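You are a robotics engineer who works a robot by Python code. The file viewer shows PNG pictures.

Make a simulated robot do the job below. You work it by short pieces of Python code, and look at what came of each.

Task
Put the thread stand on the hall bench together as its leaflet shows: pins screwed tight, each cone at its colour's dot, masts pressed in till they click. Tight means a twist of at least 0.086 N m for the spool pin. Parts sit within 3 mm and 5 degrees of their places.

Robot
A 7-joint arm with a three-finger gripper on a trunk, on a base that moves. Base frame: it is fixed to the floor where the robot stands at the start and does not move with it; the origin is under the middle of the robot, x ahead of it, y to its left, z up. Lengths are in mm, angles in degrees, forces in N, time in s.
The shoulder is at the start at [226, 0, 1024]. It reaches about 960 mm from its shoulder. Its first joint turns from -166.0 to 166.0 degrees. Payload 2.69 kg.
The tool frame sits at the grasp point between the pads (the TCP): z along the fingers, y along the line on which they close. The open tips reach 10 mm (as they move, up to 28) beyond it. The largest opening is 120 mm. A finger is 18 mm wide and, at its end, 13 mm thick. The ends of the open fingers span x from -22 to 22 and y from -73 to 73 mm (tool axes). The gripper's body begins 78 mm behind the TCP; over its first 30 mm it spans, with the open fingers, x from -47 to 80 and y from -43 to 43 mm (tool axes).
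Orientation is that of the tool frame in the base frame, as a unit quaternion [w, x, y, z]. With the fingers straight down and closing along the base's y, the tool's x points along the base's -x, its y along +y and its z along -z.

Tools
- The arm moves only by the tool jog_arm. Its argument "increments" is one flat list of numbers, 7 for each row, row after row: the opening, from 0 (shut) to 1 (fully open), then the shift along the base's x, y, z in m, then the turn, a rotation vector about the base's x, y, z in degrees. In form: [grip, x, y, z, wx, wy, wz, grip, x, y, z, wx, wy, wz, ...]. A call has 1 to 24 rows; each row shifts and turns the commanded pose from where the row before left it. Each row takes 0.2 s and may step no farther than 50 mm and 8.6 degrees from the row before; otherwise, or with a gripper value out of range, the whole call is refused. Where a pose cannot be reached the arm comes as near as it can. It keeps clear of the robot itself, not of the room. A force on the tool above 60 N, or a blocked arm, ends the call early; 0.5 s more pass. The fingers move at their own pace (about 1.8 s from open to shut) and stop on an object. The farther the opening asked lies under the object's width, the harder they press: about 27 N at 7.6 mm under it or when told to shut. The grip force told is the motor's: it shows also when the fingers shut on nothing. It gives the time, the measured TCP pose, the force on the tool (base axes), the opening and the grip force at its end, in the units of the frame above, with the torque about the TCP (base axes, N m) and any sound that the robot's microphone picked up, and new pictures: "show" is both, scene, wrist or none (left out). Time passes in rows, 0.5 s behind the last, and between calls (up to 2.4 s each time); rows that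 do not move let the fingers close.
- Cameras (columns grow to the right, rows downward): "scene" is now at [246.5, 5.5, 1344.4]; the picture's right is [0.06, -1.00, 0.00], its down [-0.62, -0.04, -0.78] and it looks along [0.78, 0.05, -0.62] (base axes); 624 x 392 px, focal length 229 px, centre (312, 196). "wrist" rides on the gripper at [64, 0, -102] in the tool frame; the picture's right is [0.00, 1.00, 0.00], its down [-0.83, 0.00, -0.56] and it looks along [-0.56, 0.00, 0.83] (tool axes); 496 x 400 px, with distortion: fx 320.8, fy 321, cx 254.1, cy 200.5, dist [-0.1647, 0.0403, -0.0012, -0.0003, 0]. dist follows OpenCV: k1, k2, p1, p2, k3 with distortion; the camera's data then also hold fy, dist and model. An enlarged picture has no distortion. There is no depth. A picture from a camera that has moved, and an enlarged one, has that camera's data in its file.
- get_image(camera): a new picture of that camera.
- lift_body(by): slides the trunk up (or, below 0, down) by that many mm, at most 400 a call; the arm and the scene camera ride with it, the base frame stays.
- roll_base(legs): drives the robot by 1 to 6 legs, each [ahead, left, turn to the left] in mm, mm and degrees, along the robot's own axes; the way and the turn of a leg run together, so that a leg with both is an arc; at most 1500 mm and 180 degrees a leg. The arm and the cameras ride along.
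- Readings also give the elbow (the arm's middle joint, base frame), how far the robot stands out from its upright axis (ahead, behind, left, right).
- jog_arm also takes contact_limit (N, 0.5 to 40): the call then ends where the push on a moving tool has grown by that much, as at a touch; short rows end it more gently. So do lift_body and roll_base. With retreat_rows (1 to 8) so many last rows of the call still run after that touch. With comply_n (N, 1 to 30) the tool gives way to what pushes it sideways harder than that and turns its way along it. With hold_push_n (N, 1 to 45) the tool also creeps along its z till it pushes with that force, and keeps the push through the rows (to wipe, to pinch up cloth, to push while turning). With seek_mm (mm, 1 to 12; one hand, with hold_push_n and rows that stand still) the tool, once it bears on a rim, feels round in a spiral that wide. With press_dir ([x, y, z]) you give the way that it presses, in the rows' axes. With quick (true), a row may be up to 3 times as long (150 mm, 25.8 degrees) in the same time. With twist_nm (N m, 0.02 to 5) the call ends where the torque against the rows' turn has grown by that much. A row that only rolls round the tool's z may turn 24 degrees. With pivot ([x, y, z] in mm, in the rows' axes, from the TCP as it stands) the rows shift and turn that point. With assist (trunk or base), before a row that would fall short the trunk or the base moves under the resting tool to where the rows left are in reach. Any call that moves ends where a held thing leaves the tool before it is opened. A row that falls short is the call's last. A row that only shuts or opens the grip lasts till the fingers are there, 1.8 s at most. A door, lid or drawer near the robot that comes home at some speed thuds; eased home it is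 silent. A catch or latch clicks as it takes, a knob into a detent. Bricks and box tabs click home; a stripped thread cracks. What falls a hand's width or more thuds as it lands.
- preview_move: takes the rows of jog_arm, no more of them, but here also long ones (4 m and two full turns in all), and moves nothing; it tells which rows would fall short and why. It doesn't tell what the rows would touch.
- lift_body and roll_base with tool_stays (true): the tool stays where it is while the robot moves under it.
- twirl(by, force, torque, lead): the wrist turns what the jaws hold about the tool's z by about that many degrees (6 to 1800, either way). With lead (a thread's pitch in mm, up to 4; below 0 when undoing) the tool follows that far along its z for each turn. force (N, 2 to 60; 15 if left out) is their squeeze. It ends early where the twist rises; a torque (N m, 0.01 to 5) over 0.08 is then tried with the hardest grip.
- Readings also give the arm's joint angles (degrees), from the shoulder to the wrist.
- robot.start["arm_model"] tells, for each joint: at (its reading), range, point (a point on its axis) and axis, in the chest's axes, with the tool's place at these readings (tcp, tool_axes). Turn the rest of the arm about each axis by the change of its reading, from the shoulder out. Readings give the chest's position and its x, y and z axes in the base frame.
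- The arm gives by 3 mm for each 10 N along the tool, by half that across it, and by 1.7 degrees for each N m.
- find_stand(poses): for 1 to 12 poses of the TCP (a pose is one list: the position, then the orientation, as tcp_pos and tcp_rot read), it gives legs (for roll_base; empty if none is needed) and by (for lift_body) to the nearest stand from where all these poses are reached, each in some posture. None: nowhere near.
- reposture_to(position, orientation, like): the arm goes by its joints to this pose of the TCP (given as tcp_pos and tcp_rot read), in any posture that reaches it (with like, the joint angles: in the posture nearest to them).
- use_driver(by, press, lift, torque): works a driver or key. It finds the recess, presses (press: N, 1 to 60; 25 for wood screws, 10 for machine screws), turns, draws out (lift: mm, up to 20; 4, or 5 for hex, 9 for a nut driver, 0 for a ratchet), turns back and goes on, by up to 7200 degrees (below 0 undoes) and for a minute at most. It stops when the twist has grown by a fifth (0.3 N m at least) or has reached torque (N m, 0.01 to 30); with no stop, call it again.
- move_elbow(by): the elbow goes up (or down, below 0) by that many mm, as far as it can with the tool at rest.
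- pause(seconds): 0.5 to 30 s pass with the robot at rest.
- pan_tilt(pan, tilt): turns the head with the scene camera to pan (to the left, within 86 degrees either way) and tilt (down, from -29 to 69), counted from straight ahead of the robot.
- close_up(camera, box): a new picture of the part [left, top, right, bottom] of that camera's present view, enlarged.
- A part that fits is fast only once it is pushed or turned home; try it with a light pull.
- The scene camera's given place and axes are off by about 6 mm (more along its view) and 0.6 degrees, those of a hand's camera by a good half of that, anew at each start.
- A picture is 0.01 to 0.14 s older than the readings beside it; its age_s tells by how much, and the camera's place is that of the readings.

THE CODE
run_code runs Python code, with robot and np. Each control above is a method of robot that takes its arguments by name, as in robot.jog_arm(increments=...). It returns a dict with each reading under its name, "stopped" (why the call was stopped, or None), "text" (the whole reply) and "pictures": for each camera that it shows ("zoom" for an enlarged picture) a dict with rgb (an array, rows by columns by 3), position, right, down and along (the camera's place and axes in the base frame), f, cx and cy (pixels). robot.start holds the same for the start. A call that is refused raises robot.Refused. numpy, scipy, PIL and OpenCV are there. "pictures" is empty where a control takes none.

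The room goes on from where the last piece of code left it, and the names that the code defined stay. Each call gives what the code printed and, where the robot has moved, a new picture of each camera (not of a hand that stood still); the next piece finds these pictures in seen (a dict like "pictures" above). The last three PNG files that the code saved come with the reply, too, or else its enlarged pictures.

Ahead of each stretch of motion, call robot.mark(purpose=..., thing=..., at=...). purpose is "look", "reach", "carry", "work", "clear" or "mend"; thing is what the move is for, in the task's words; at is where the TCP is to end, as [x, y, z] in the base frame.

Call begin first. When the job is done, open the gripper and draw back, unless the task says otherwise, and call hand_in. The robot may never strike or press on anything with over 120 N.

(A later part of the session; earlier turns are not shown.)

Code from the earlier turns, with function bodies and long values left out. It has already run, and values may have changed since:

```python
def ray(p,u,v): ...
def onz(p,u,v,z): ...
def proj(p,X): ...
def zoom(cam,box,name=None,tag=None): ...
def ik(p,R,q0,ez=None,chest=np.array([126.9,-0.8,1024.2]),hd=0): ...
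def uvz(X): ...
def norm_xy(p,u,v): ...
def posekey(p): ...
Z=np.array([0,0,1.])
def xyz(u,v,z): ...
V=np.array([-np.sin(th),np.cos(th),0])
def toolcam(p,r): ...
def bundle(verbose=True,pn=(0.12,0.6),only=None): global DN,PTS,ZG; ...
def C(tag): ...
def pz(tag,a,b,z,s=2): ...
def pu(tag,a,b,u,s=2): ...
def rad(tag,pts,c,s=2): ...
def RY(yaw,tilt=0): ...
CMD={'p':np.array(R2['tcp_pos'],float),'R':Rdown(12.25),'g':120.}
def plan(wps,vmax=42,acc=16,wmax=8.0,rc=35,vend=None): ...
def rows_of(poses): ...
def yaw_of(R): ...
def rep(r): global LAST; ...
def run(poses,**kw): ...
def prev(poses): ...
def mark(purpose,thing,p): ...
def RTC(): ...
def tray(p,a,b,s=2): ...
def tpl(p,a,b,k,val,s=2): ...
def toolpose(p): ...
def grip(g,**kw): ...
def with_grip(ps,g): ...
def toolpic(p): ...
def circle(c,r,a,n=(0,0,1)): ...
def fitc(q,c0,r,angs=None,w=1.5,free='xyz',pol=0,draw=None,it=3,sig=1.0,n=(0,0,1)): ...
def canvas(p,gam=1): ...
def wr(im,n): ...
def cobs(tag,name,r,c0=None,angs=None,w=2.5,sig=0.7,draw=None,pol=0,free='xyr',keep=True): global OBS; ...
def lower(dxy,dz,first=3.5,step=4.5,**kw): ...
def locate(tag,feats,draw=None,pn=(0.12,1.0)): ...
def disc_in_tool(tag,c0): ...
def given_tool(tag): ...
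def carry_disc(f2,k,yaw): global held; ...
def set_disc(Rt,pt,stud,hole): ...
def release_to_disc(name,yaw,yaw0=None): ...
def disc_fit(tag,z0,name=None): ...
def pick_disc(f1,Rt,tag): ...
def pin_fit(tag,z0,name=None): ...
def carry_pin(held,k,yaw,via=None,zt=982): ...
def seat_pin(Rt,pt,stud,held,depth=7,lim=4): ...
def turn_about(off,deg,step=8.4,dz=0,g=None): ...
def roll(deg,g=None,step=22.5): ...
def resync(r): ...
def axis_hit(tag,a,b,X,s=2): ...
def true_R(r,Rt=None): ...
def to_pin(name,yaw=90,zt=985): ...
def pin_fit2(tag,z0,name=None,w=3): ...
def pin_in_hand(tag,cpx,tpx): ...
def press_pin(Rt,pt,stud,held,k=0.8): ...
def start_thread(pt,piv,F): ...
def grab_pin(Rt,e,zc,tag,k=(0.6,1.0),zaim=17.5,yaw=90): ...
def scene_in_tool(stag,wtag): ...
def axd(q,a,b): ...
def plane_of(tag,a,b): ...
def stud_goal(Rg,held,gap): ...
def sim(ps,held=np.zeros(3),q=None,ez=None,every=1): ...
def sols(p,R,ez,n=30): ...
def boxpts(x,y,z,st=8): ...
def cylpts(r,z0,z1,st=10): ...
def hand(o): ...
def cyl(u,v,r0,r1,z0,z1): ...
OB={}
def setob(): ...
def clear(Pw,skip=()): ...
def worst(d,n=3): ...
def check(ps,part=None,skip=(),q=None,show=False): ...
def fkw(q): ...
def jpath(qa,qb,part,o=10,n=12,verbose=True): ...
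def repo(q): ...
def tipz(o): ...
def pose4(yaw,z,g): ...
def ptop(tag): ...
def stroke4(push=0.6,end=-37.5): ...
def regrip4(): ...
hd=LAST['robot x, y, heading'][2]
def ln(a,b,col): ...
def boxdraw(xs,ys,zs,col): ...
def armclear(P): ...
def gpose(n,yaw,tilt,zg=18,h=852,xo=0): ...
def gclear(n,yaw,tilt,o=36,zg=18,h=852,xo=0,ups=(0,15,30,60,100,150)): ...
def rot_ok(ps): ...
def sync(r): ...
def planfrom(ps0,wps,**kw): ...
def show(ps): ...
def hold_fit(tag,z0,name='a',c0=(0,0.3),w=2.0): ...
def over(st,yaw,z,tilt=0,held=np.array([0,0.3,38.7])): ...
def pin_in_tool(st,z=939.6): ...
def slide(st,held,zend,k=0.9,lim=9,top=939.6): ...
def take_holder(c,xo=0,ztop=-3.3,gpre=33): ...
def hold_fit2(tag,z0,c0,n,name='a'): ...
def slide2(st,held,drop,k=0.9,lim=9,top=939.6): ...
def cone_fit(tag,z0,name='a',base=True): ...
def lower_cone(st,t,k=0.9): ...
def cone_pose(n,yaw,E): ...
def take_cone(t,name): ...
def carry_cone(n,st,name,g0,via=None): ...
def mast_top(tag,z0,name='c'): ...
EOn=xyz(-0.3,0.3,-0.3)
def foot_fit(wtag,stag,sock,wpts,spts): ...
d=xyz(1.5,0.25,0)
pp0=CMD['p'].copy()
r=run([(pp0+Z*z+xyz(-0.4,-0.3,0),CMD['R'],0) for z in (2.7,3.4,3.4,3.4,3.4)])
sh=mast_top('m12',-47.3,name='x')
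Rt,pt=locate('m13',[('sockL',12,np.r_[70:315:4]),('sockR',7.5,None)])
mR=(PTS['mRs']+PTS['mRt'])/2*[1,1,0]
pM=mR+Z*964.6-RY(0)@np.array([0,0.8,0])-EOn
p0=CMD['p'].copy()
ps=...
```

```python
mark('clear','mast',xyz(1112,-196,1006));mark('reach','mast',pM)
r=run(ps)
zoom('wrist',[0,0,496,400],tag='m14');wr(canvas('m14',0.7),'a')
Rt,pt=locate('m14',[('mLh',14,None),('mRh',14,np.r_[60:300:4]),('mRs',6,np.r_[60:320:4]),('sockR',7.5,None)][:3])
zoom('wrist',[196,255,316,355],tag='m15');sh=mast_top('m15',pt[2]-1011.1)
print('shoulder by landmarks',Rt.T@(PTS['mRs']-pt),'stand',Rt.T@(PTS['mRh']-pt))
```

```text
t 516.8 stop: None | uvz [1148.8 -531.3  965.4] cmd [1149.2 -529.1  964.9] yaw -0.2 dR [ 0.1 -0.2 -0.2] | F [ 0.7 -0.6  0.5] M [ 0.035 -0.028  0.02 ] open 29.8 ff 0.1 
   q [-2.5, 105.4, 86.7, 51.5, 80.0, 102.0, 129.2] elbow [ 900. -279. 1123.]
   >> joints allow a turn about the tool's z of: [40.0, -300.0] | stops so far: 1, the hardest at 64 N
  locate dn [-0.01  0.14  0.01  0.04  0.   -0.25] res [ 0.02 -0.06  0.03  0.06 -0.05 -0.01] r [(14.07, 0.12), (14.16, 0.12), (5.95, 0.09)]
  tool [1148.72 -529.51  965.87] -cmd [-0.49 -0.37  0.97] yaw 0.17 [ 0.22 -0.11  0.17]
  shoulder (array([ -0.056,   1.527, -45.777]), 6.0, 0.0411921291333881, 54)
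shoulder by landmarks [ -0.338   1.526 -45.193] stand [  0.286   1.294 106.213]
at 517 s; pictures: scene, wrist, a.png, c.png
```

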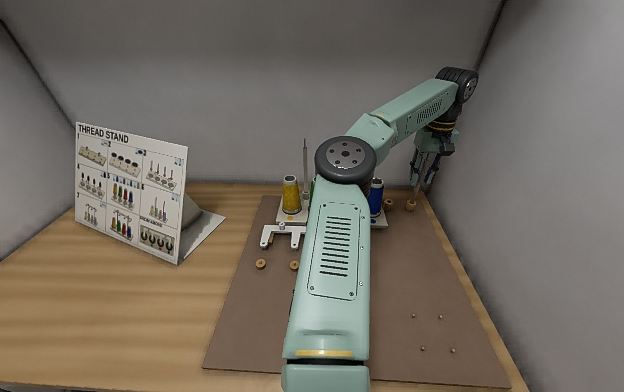

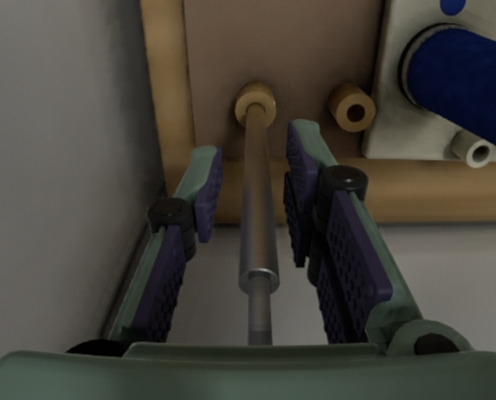

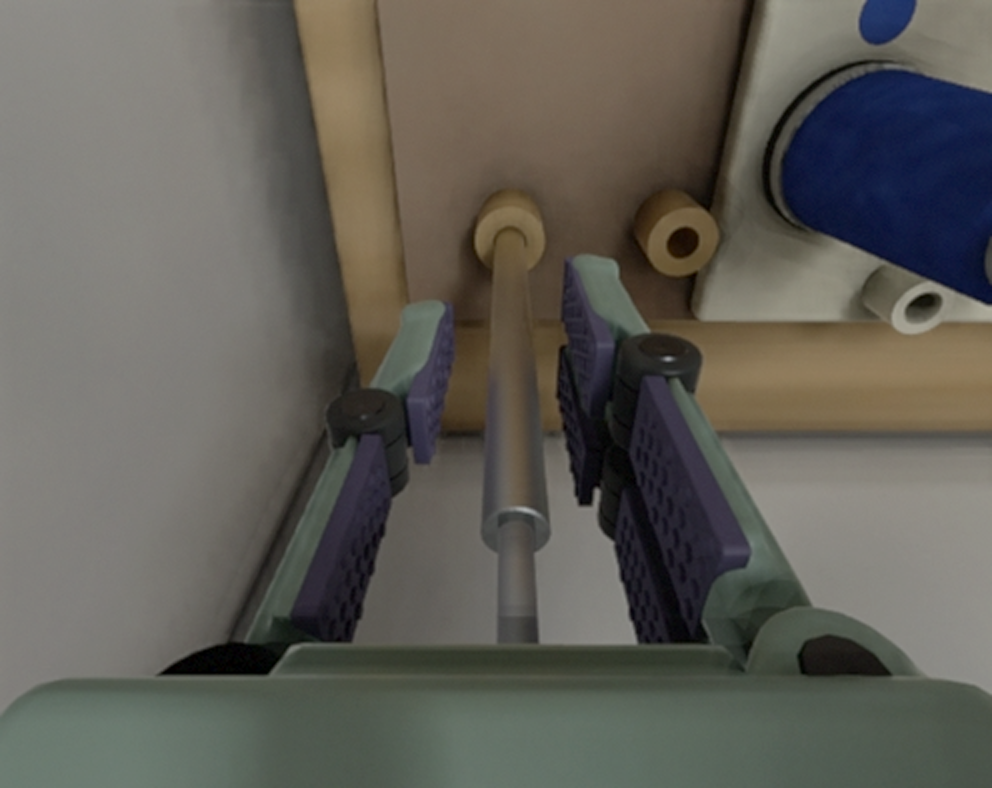

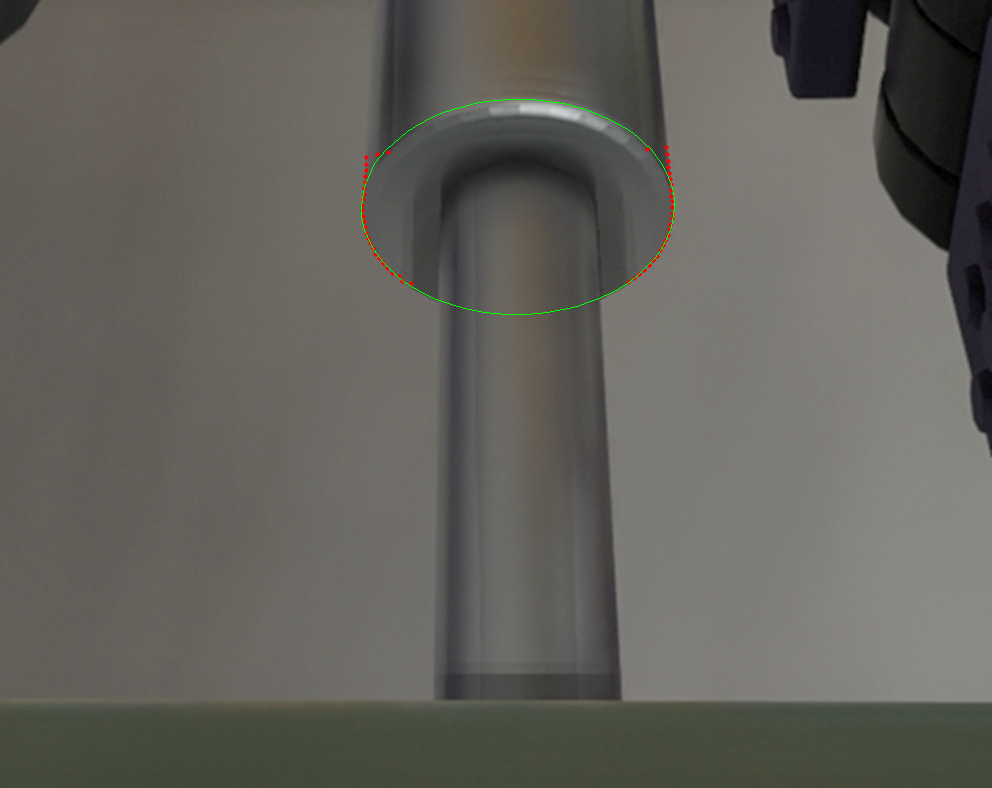

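```python
g0=CMD['p']+CMD['R']@np.array([0,0.5,0])
r=run([(g0,CMD['R'],18),(g0,CMD['R'],0),(g0,CMD['R'],0)])
assert 8<r['opening']<13
MP=cylpts(6,-45.5,136.5)+[0,0.8,0]
EOn=xyz(-0.9,-0.1,0)
HM=np.array([0,0.5,136.5])
pS,RS=over('sockR',0,875.5,held=HM)
ps=planfrom([(g0+Z*z,CMD['R'],0) for z in (3,9,18,29)],[(g0+Z*58,None,None),(xyz(1176,-430,1022),None,None),(pS+Z*8,RS,None),(pS,RS,None)],vmax=32,acc=14,rc=[14,30,8]);show(ps)
check(ps,MP,skip=('mR','mRh','mat','bench'));prev(ps)
mark('carry','mast',pS-Z*30)
r=run(ps);del OB['mR']
zoom('wrist',[214,60,294,140],tag='m16');wr(canvas('m16',0.7),'a')
zoom('wrist',[196,255,316,355],tag='m17');sh=mast_top('m17',-45.6,name='x')
px=proj(C(seen['scene']) if False else C('s13'),PTS['sockR']);print(px)
p=zoom('scene',[px[0]-27,px[1]-33,px[0]+28,px[1]+22],tag='s14');wr(canvas('s14',0.8),'c')
```

```text
t 518.4 stop: None | uvz [1148.7 -531.2  965.4] cmd [1149.2 -528.6  964.9] yaw -0.2 dR [ 0.1 -0.2 -0.2] | F [ 0.3  0.8 -0.2] M [0.014 0.017 0.01 ] open 9.9 ff 27.0 
   q [-2.5, 105.4, 86.7, 51.5, 80.0, 102.0, 129.2] elbow [ 900. -277. 1120.]
   >> mean force: [0.04, 0.34, 0.13] | joints allow a turn about the tool's z of: [40.0, -300.0] | stops so far: 1, the hardest at 64 N
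[1149, -529, 968] y0 g0; [1149, -529, 974] y0 g0; [1149, -529, 983] y0 g0; [1149, -529, 994] y0 g0; [1149, -529, 1002] y0 g0; [1150, -525, 1019] y0 g0; [1157, -499, 1023] y0 g0; [1165, -469, 1022] y0 g0; [1173, -439, 1022] y0 g0; [1175, -408, 1021] y0 g0; [1174, -377, 1021] y0 g0; [1174, -357, 1019] y0 g0; [1174, -356, 1012] y0 g0;
  hand c3:34 c4:40 back:63 wall:70 | part sockR:6 mLh:26 c4:26 | arm back:66 wall:69 | elbow min 1120 err 0.0 q [-21. 109.  83.  56.  78. 106. 142.]
preview: 13 rows; every row is in reach
t 521.4 stop: None | uvz [1174.2 -356.3 1013.7] cmd [1173.5 -356.5 1012. ] yaw -0.2 dR [ 0.  -0.1 -0.2] | F [ 0.4  0.2 -0.5] M [-0.02   0.004  0.   ] open 9.9 ff 26.9 
   q [-21.2, 108.8, 82.8, 56.3, 78.0, 106.0, 141.8] elbow [ 882. -173. 1143.]
   >> joints allow a turn about the tool's z of: [30.0, -320.0] | stops so far: 1, the hardest at 64 N
  shoulder (array([ -0.501,   1.24 , -45.656]), 6.0, 0.043088695322992976, 49)
[659.59  239.844]
Traceback (most recent call last):
  File "code165", line 15, in <module>
    p=zoom('scene',[px[0]-27,px[1]-33,px[0]+28,px[1]+22],tag='s14');wr(canvas('s14',0.8),'c')
  File "code3", line 3, in zoom
    r=robot.close_up(camera=cam,box=[float(b) for b in box]);p=r['pictures']['zoom']
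Refused: 632.5902688184109 is not a number from 0 to 624
at 521 s; pictures: scene, wrist, a.png, x.png
```

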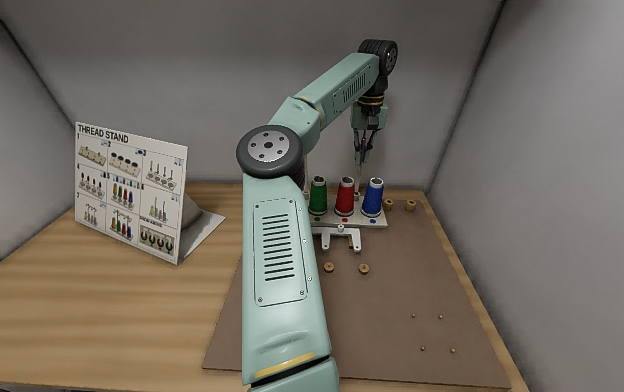

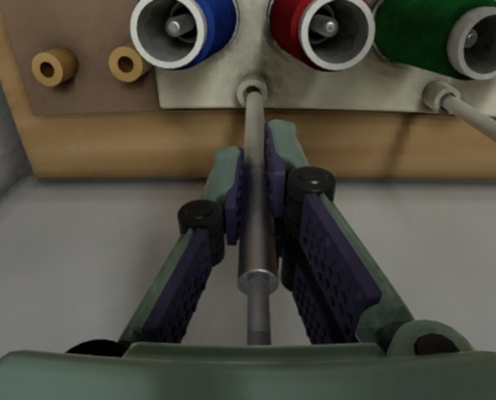

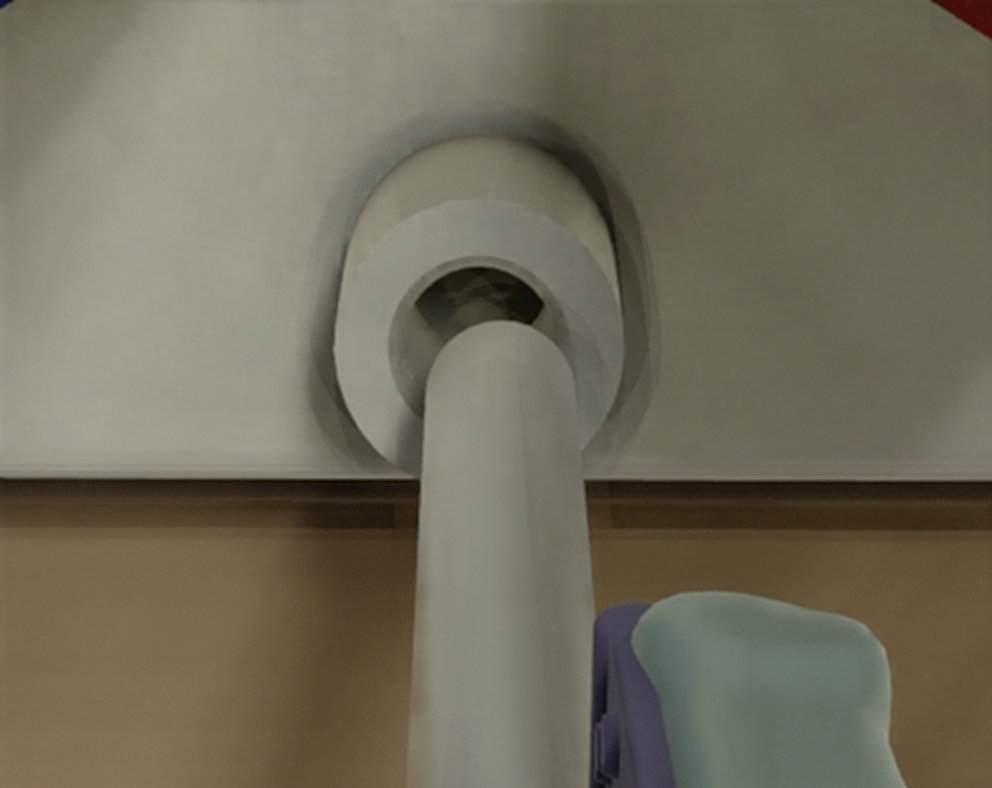

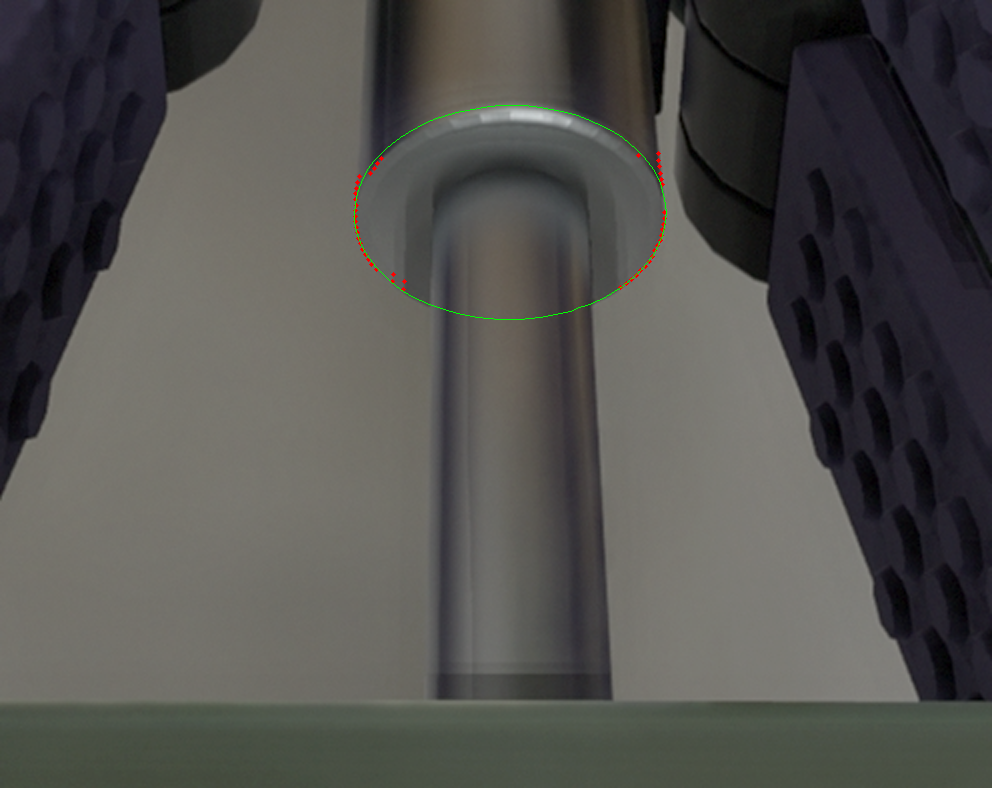

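```python
p=zoom('scene',[330,162,385,217],tag='s14');wr(canvas('s14',0.8),'c')
zoom('wrist',[20,20,480,140],tag='m18')
Rt,pt=locate('m18',[('sockR',12,np.r_[70:315:4]),('sockL',12,np.r_[160:380:4]),('mLh',14,None),('mRh',14,None)])
X=foot_fit('m16',None,'sockR',[(502,321),(425,410),(578,410)],None)
```

```text
locate dn [ 0.04 -0.08 -0.05  0.95 -0.03 -0.73] res [ 0.15  0.28 -0.05 -0.14 -0.12 -0.02  0.03 -0.11] r [(12.12, 0.17), (12.6, 0.21), (14.17, 0.12), (14.25, 0.12)]
  tool [1173.74 -354.56 1014.12] -cmd [0.21 1.89 2.12] yaw 0.03 [-0.11 -0.17  0.03]
  m16 outer [ 0.05 -0.12  0.  ] 0.04 mouth [ 0.   -0.11  0.  ] 7.53
  wrist ray at gap 3 [-3.18  1.87  3.  ]
  wrist ray at gap 5 [-3.71  1.87  5.  ]
  wrist ray at gap 7 [-4.24  1.87  7.  ]
  edges [[0.0, -4.13, 16.81], [0.0, 7.84, 16.68]] mid v 1.85
  tool by socket [  1.06   1.61 144.95]
at 521 s; pictures: c.png, b.png
```

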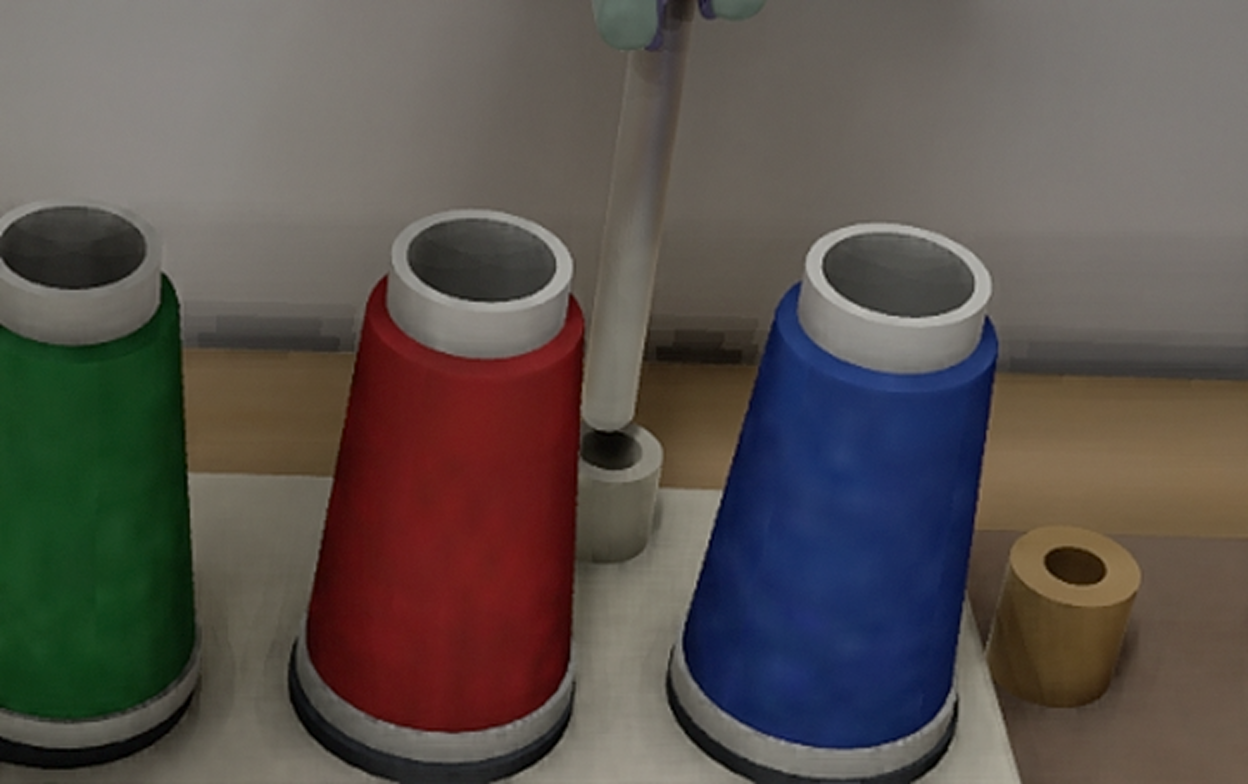

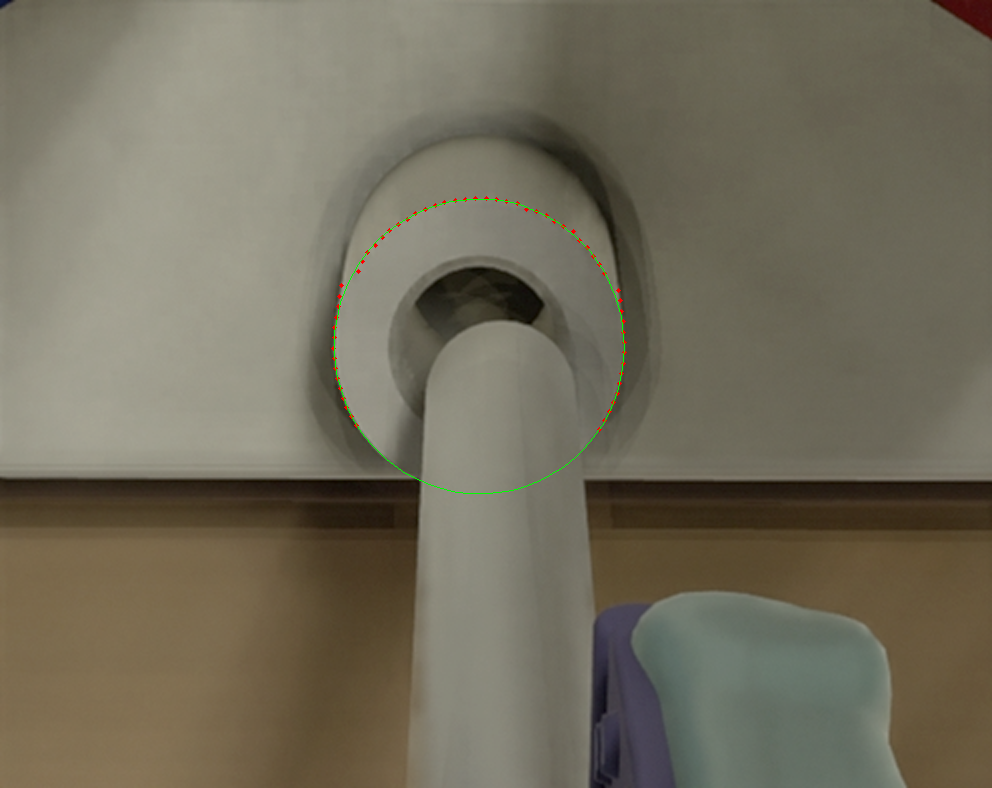

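```python
p0=CMD['p'].copy();d=xyz(-1.1,-1.6,0);z_start=LAST['tcp_pos'][2]
mark('work','mast',p0+d-Z*33)
ps=[(p0+d-Z*z,CMD['R'],0) for z in (2,5,8,11,15,19,23,26,29,31,33,35,37)]
r=run(ps,contact_limit=8)
print('sunk',z_start-r['tcp_pos'][2])
zoom('wrist',[214,60,294,160],tag='m19');wr(canvas('m19',0.7),'b')
zoom('wrist',[196,255,316,355],tag='m20');sh=mast_top('m20',-45.6,name='x')
zoom('wrist',[0,20,480,160],tag='m21')
Rt,pt=locate('m21',[('sockR',12,np.r_[70:315:4]),('mLh',14,None),('mRh',14,None)]);print('shoulder',uvz(pt+Rt@sh))
```

```text
t 524.5 stop: stopped in row 13: the force on the tool changed by as much as was asked; the commanded pose now lies on the row's line, as far along as the tool got | uvz [1172.8 -356.9  981.7] cmd [1172.4 -358.1  975. ] yaw -0.2 dR [-0.1 -0.4 -0.2] | F [-0.7  2.3  0.5] M [ 0.122 -0.048 -0.02 ] open 9.9 ff 27.3 
   q [-23.0, 106.3, 83.5, 60.9, 78.7, 103.1, 139.6] elbow [ 882. -159. 1128.]
   >> joints allow a turn about the tool's z of: [30.0, -320.0] | heard: snap | stops so far: 1, the hardest at 64 N | stopped in row 13: the force on the tool changed by as much as was asked; the commanded pose now lies on the row's line, as far along as the tool got
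sunk 32.0
  shoulder (array([  2.56 ,   1.953, -46.205]), 6.0, 0.21343537339940077, 41)
  locate dn [ 0.06  0.07 -0.04  0.64  0.   -2.48] res [ 0.14  0.03 -0.21 -0.07  0.09  0.04] r [(12.14, 0.14), (14.27, 0.15), (14.11, 0.11)]
  tool [1172.08 -357.36  982.36] -cmd [-1.27 -0.65  0.26] yaw 0.09 [ 0.1  -0.03  0.34]
shoulder [1169.206 -355.357 1028.547]
at 524 s; pictures: scene, wrist, b.png, x.png
```

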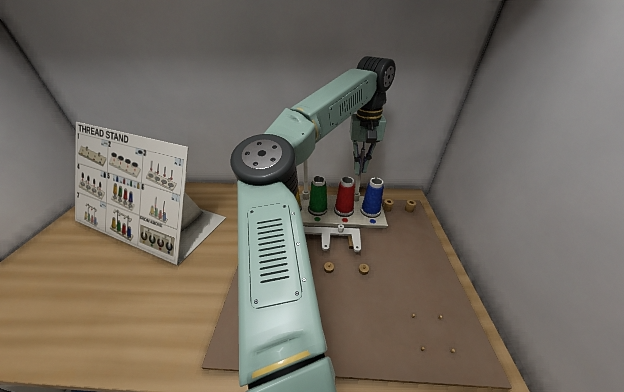

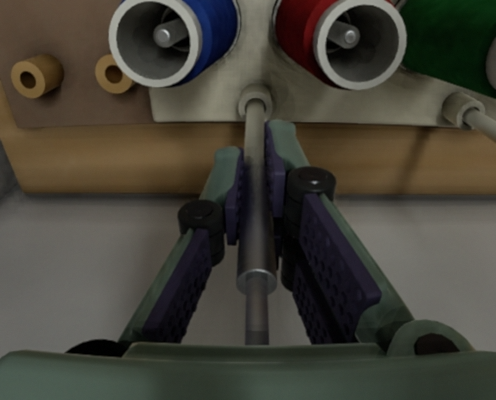

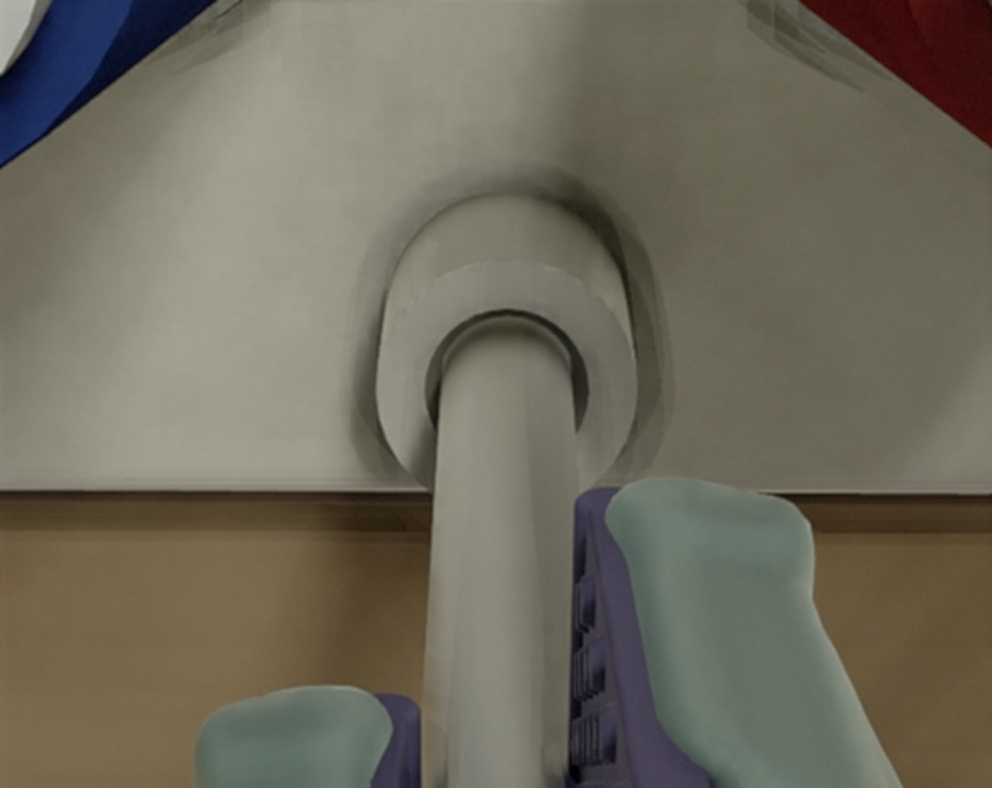

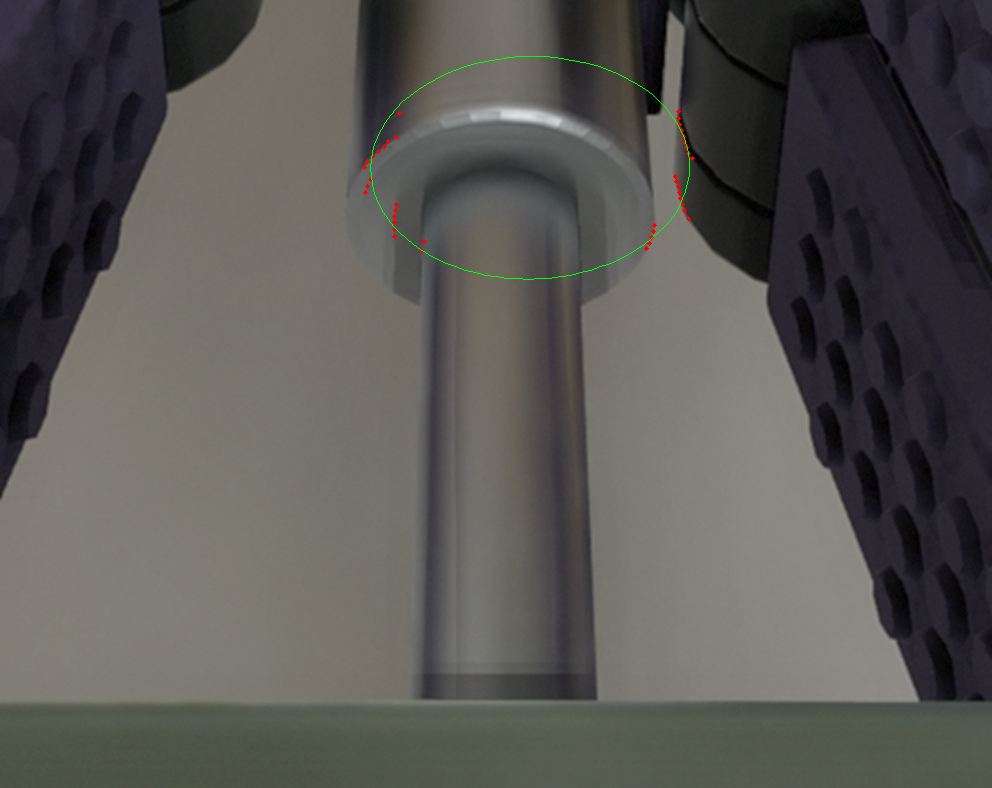

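```python
CMD['p']=(p0+d)*[1,1,0]+Z*(r['tcp_pos'][2]);CMD['R']=RY(0)
pp0=CMD['p'].copy()
r=run([(pp0+Z*z+xyz(0,0.3,0),CMD['R'],0) for z in (0.9,1.8,2.6,2.6,2.6,2.6)])
def mast_top(tag,z0,name='c',c0=(-0.3,0.9)):
    im=canvas(tag,0.7);q=toolpic(tag)
    f=fitc(q,[c0[0],c0[1],z0],6.0,np.r_[75:135:3,225:285:3],w=0.7,free='xy',it=4)
    f=fitc(q,f[0],6.0,np.r_[75:135:3,225:285:3],w=0.6,free='xyz',it=4,draw=im);print('  shoulder',f);wr(im,name);return f[0]
zoom('wrist',[196,255,316,355],tag='m22');sh=mast_top('m22',-45.6,name='x')
zoom('wrist',[0,20,480,160],tag='m23')
Rt,pt=locate('m23',[('sockR',12,np.r_[70:315:4]),('mLh',14,np.r_[-100:40:4]),('mRh',14,None)]);print('shoulder',uvz(pt+Rt@sh))
p=zoom('scene',[280,110,400,230],tag='s15');wr(canvas('s15',0.8),'c')
```

```text
t 525.8 stop: None | uvz [1173.1 -356.8  981.7] cmd [1172.4 -357.8  984.3] yaw -0.2 dR [-0.1 -0.1 -0.2] | F [-2.5  1.1 -8. ] M [0.063 0.006 0.01 ] open 9.9 ff 27.2 
   q [-23.0, 106.3, 83.5, 60.7, 78.7, 103.3, 139.7] elbow [ 882. -159. 1128.]
   >> mean force: [-1.86, 0.55, -7.26] | joints allow a turn about the tool's z of: [30.0, -320.0] | stops so far: 1, the hardest at 64 N
  shoulder (array([ -0.524,   0.887, -45.531]), 6.0, 0.024618087594782345, 37)
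  locate dn [-0.02  0.17 -0.01 -0.06  0.73 -0.71] res [ 0.17  0.02 -0.39  0.03  0.22 -0.04] r [(12.09, 0.21), (14.48, 0.12), (14.16, 0.14)]
  tool [1172.4 -357.3  982.7] -cmd [-0.03  0.45 -1.6 ] yaw 0.06 [ 0.   -0.2   0.06]
shoulder [1172.769 -356.383 1028.236]
at 526 s; pictures: scene, wrist, x.png, c.png
```

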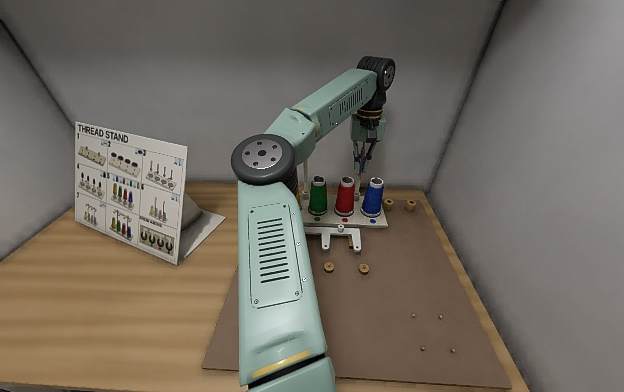

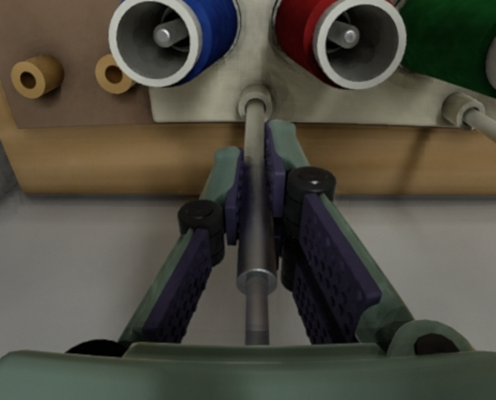

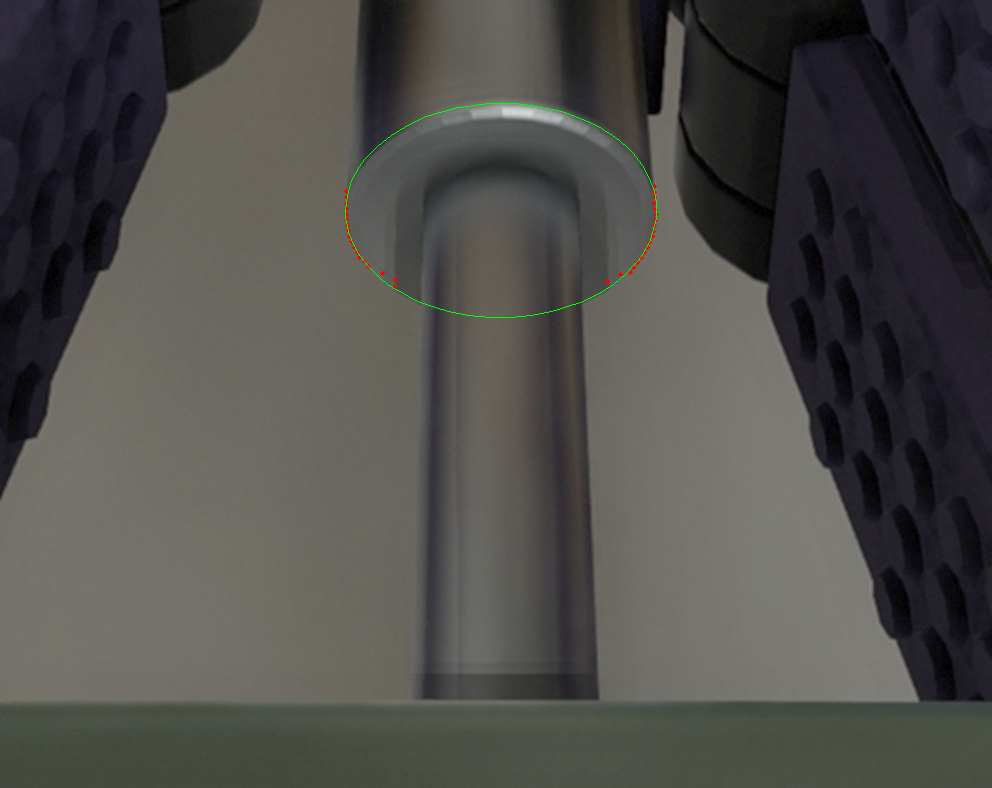

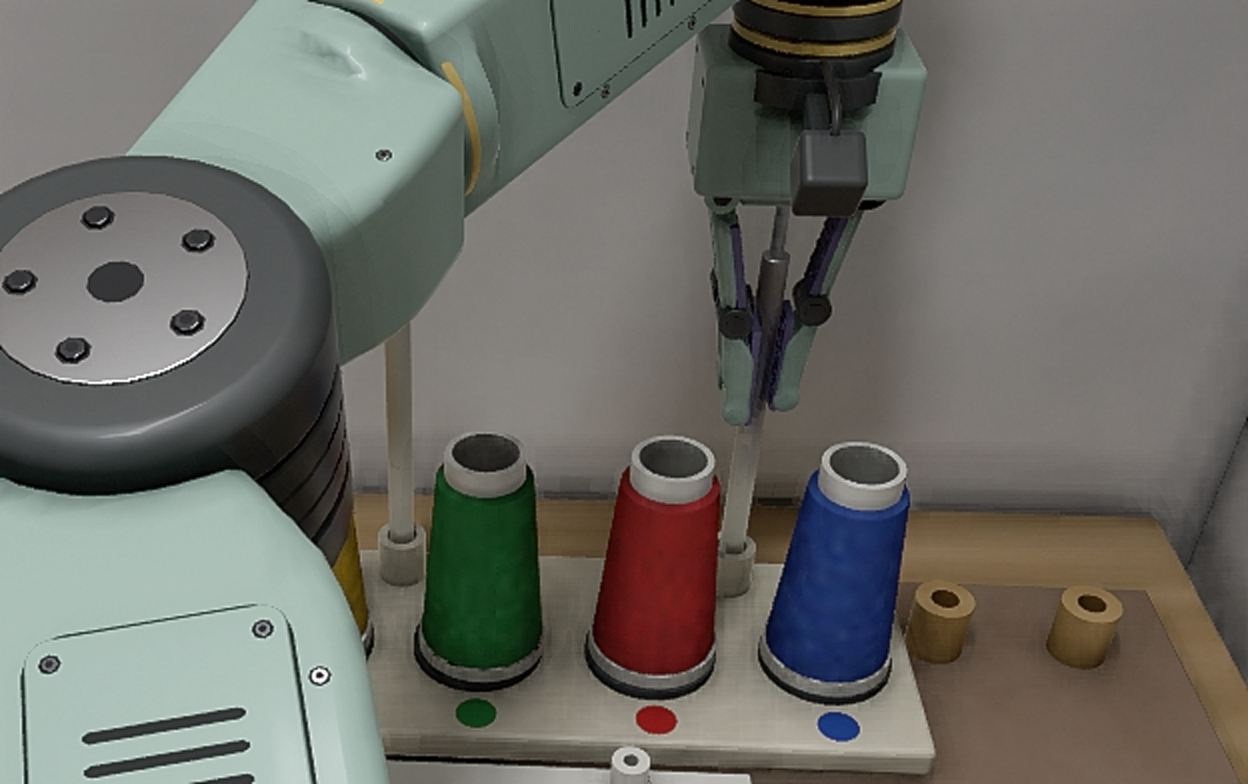

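```python
p=zoom('scene',[78,198,150,252],tag='s16');wr(canvas('s16',1.0),'a')
p=zoom('scene',[134,215,186,262],tag='s17');wr(canvas('s17',1.0),'b')
wr(canvas('h3',0.8),'c')
```

```text
at 526 s; pictures: a.png, b.png, c.png
```

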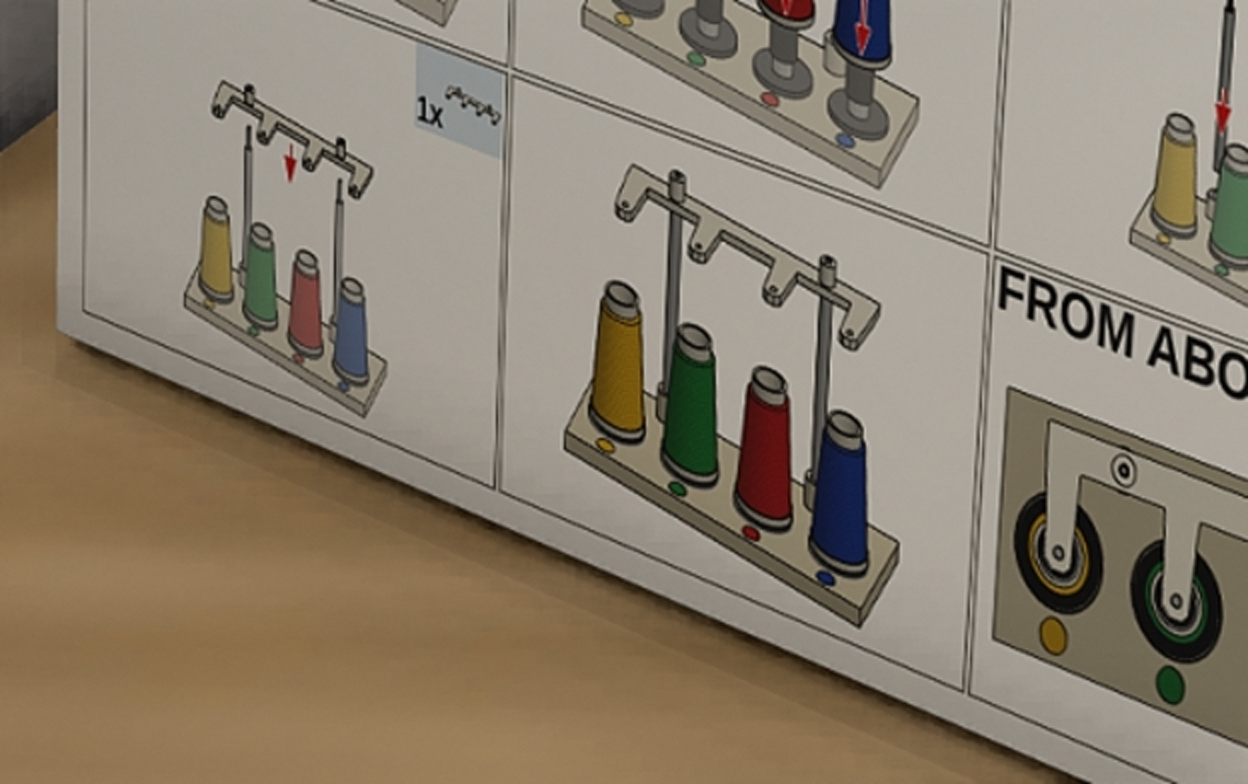

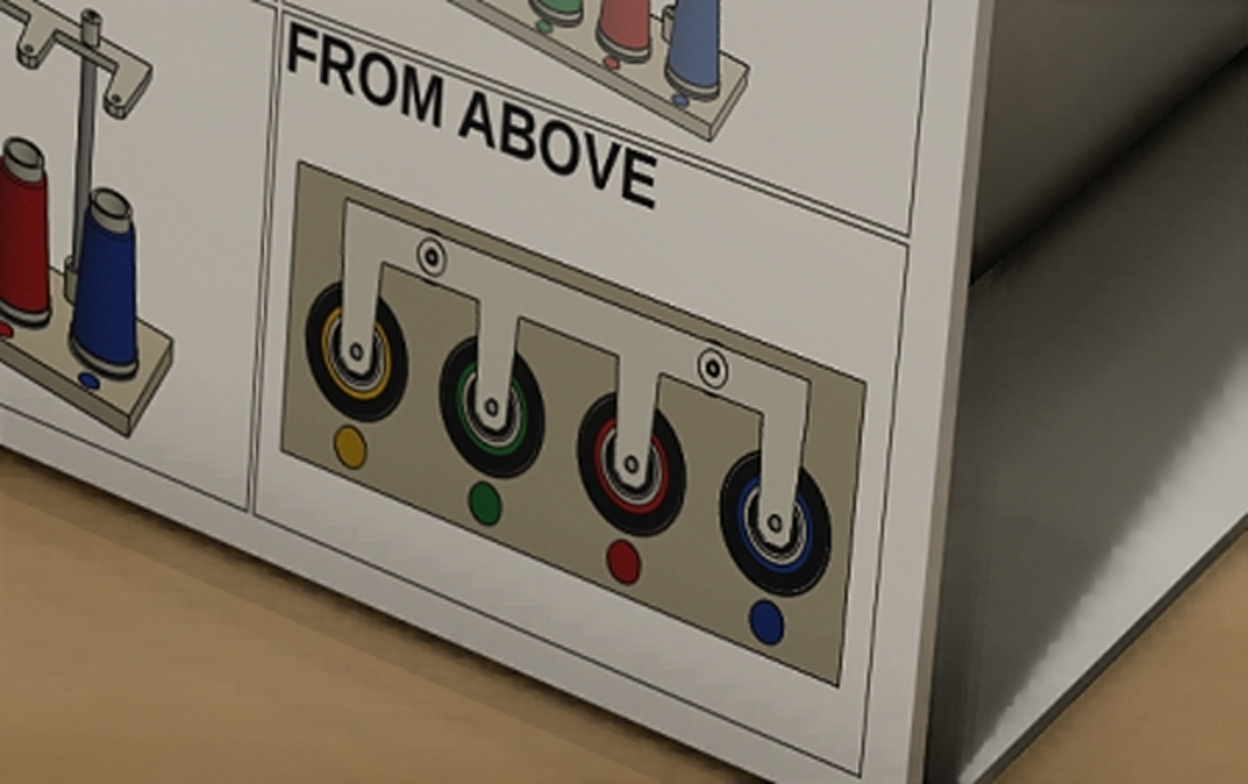

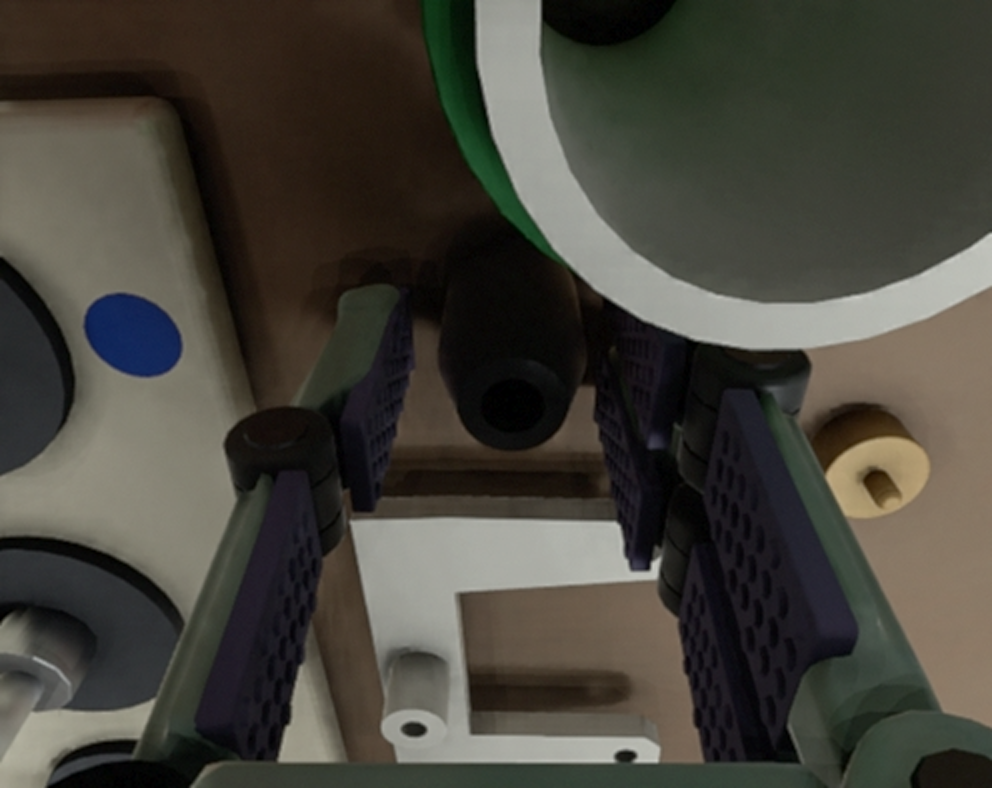

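```python
for a,b in((352,518),(458,593),(470,735),(398,750),(600,520),(650,580)): print((a,b),pz('h3',a,b,851.1).round(1))
o,d=ray(C('h3'),500/2,497/2);e=uvz(onz(C('h3'),500/2,519/2,851.1));print('end face bottom',uvz(o+d*(e[1]-o@V)/(d@V)),e)
o,d=ray(C('h3'),540/2,713/2);e=uvz(onz(C('h3'),540/2,735/2,851.1));print('arm face bottom',uvz(o+d*(e[1]-o@V)/(d@V)),e)
for k in ('bossL','bossR','eye1','eye2','eye3','eye4','sockL','sockR'): print(k,uvz(PTS[k]).round(2))
OB['M2']=cyl(1172.6,-356.1,6,6,845,1055.5)
qn=np.array(LAST['joint angles']);ch=np.array(LAST['chest position'])
for yaw in (90,-90):
    q=qn.copy();q[6]=125-yaw if yaw>0 else -150
    for nm,P_ in (('pick',xyz(1024,-218,862)),('mid',xyz(1060,-240,1080)),('hover',xyz(1172.7,-274,1080)),('seat',xyz(1172.7,-274,1048))):
        q,e,P=ik(P_,RY(yaw),q,chest=ch,hd=hd);print(yaw,nm,q.round(0),round(e,1),uvz(P[3]).round(0),worst(armclear(P),2),worst(clear(P_+hand(32)@RY(yaw).T,('bar','mat','bench')),3))
print(LAST['text'])
```

```text
(352, 518) [1033.6 -352.6  851.1]
(458, 593) [1011.6 -327.9  851.1]
(470, 735) [1012.2 -270.   851.1]
(398, 750) [1033.5 -263.4  851.1]
(600, 520) [ 978.2 -350.2  851.1]
(650, 580) [ 965.7 -330.8  851.1]
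end face bottom [1000.669 -351.201  843.507] [1000.615 -351.201  851.1  ]
arm face bottom [ 992.041 -269.367  844.071] [ 992.304 -269.367  851.1  ]
bossL [1024.28 -135.96  868.31]
bossR [1024.15 -299.86  868.3 ]
eye1 [968.61 -94.86 851.09]
eye2 [ 968.42 -176.77  851.09]
eye3 [ 968.2  -258.85  851.08]
eye4 [ 968.29 -340.86  851.08]
sockL [1172.94 -192.31  869.18]
sockR [1172.63 -356.05  869.18]
90 pick [-59.  96.  83. 108.  82.  95.  40.] 0.0 [ 766.   33. 1062.] M1:107 c2:113 plate:6 c2:25 c1:42
90 mid [-48. 113.  70.  83.  68. 111.  47.] 0.0 [ 797.  -37. 1172.] bench:163 mat:173 M1:83 c2:93 c3:106
90 hover [-25. 113.  80.  48.  78. 113.  62.] 0.0 [ 865. -151. 1171.] back:68 bench:163 M1:56 M2:56 back:69
90 seat [-28. 111.  80.  54.  78. 110.  60.] 0.0 [ 865. -133. 1155.] back:68 bench:162 M1:54 M2:55 c2:62
-90 pick [ -59.   95.   83.  108.   83.   95. -140.] 0.0 [ 766.   33. 1061.] M1:107 c2:113 plate:6 c2:25 c1:40
-90 mid [ -48.  113.   70.   83.   69.  111. -133.] 0.0 [ 798.  -36. 1171.] bench:163 mat:173 M1:78 c2:93 c3:101
-90 hover [ -25.  113.   80.   48.   78.  113. -118.] 0.0 [ 865. -151. 1170.] back:68 bench:163 M1:56 M2:56 back:69
-90 seat [ -28.  111.   80.   54.   78.  110. -120.] 0.0 [ 865. -133. 1155.] back:68 bench:162 M1:54 M2:55 c2:65
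clock: 525.8
tcp_pos: [1222.9, -88.9, 981.7]
tcp_rot: [0.001, -0.109, 0.994, -0.001]
force: [-2.7, 0.5, -8.0]
mean force: [-1.86, 0.55, -7.26]
moment: [0.06, 0.02, 0.01]
opening: 9.9
finger_force: 27.2
joint angles: [-23.0, 106.3, 83.5, 60.7, 78.7, 103.3, 139.7]
elbow: [895.5, 40.1, 1127.7]
joints allow a turn about the tool's z of: [30.0, -320.0]
trunk travel left (down, up): [-599.0, 14.0]
robot x, y, heading: [377.0, -175.0, 12.3]
stands out: [898.0, 306.0, 306.0, 306.0]
chest position: [497.1, -148.7, 1021.9]
chest axes: [[0.9773, 0.2118, -0.0006], [-0.2118, 0.9773, 0.0], [0.0006, 0.0001, 1.0]]
head pan, tilt: [3.5, 38.4]
stops so far: 1, the hardest at 64 N
at 526 s; pictures: none, as the robot has not moved
```

```python
CMD['p']=CMD['p']+xyz(0.2,0.2,0)
EOn=xyz(-0.3,0.3,0.6)
bc=(PTS['bossL']+PTS['bossR'])/2*[1,1,0]
pG=bc+Z*862-EOn
p0=CMD['p'].copy()
ps=[(p0-Z*2.2,CMD['R'],0),(p0-Z*2.2,CMD['R'],34)]
ps=planfrom(ps,[(p0*[1,1,0]+Z*1006,None,34),(xyz(1120,-354,1008),RY(0),34),(xyz(1045,-250,1002),RY(62),32),(pG*[1,1,0]+Z*935,RY(90),32),(pG+Z*23,RY(90),32)],vmax=40,acc=12,wmax=8.4,rc=[12,15,30,20]);show(ps)
check(ps[1:],skip=());prev(ps);print(rot_ok(ps))
for p_,R_,g_ in ps: print(uvz(p_).round(0),worst(clear(p_+hand(g_)@R_.T),2))
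```

```text
[1173, -358, 982] y0 g0; [1173, -358, 982] y0 g34; [1173, -358, 990] y0 g34; [1168, -357, 1005] y0 g34; [1138, -355, 1007] y0 g34; [1115, -346, 1008] y4 g34; [1104, -332, 1007] y13 g34; [1094, -318, 1006] y21 g33; [1084, -304, 1005] y30 g33; [1074, -290, 1004] y38 g33; [1064, -276, 1004] y46 g33; [1054, -262, 1003] y55 g32; [1045, -249, 997] y63 g32; [1038, -239, 979] y72 g32; [1032, -230, 959] y80 g32; [1026, -220, 938] y88 g32; [1025, -218, 911] y90 g32; [1025, -218, 892] y90 g32; [1025, -218, 884] y90 g32;
  hand bar:5 M2:7 plate:12 c3:15 | part  | arm back:68 M2:112 | elbow min 1127 err 0.0 q [-60. 108.  88. 107.  73.  86.  43.]
preview: 19 rows; every row is in reach
[(2, 0.0), (0, 0.0), (8, 0.0), (16, 0.0), (30, 0.0), (25, 4.5), (17, 8.4), (17, 8.4), (17, 8.4), (17, 8.4), (17, 8.4), (17, 8.4), (17, 8.4), (21, 8.4), (23, 8.4), (23, 8.3), (27, 1.6), (19, 0.0), (8, 0.0)]
[1173. -358.  982.] M2:-4 c3:24
[1173. -358.  982.] M2:7 c3:15
[1173. -358.  990.] M2:10 c3:16
[1168. -357. 1005.] M2:10 c3:21
[1138. -355. 1007.] M2:16 c3:20
[1115. -346. 1008.] c3:21 c4:21
[1104. -332. 1007.] c3:20 c4:24
[1094. -318. 1006.] c3:19 c2:35
[1084. -304. 1005.] c3:18 c2:30
[1074. -290. 1004.] c3:17 c2:31
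[1064. -276. 1004.] c3:22 c2:35
[1054. -262. 1003.] c2:34 c3:35
[1045. -249.  997.] c2:28 c3:47
[1038. -239.  979.] c2:26 c3:56
[1032. -230.  959.] c2:26 c3:63
[1026. -220.  938.] c2:30 c1:56
[1025. -218.  911.] c2:29 bar:32
[1025. -218.  892.] bar:12 plate:19
[1025. -218.  884.] bar:5 plate:12
at 526 s; pictures: scene, wrist
```

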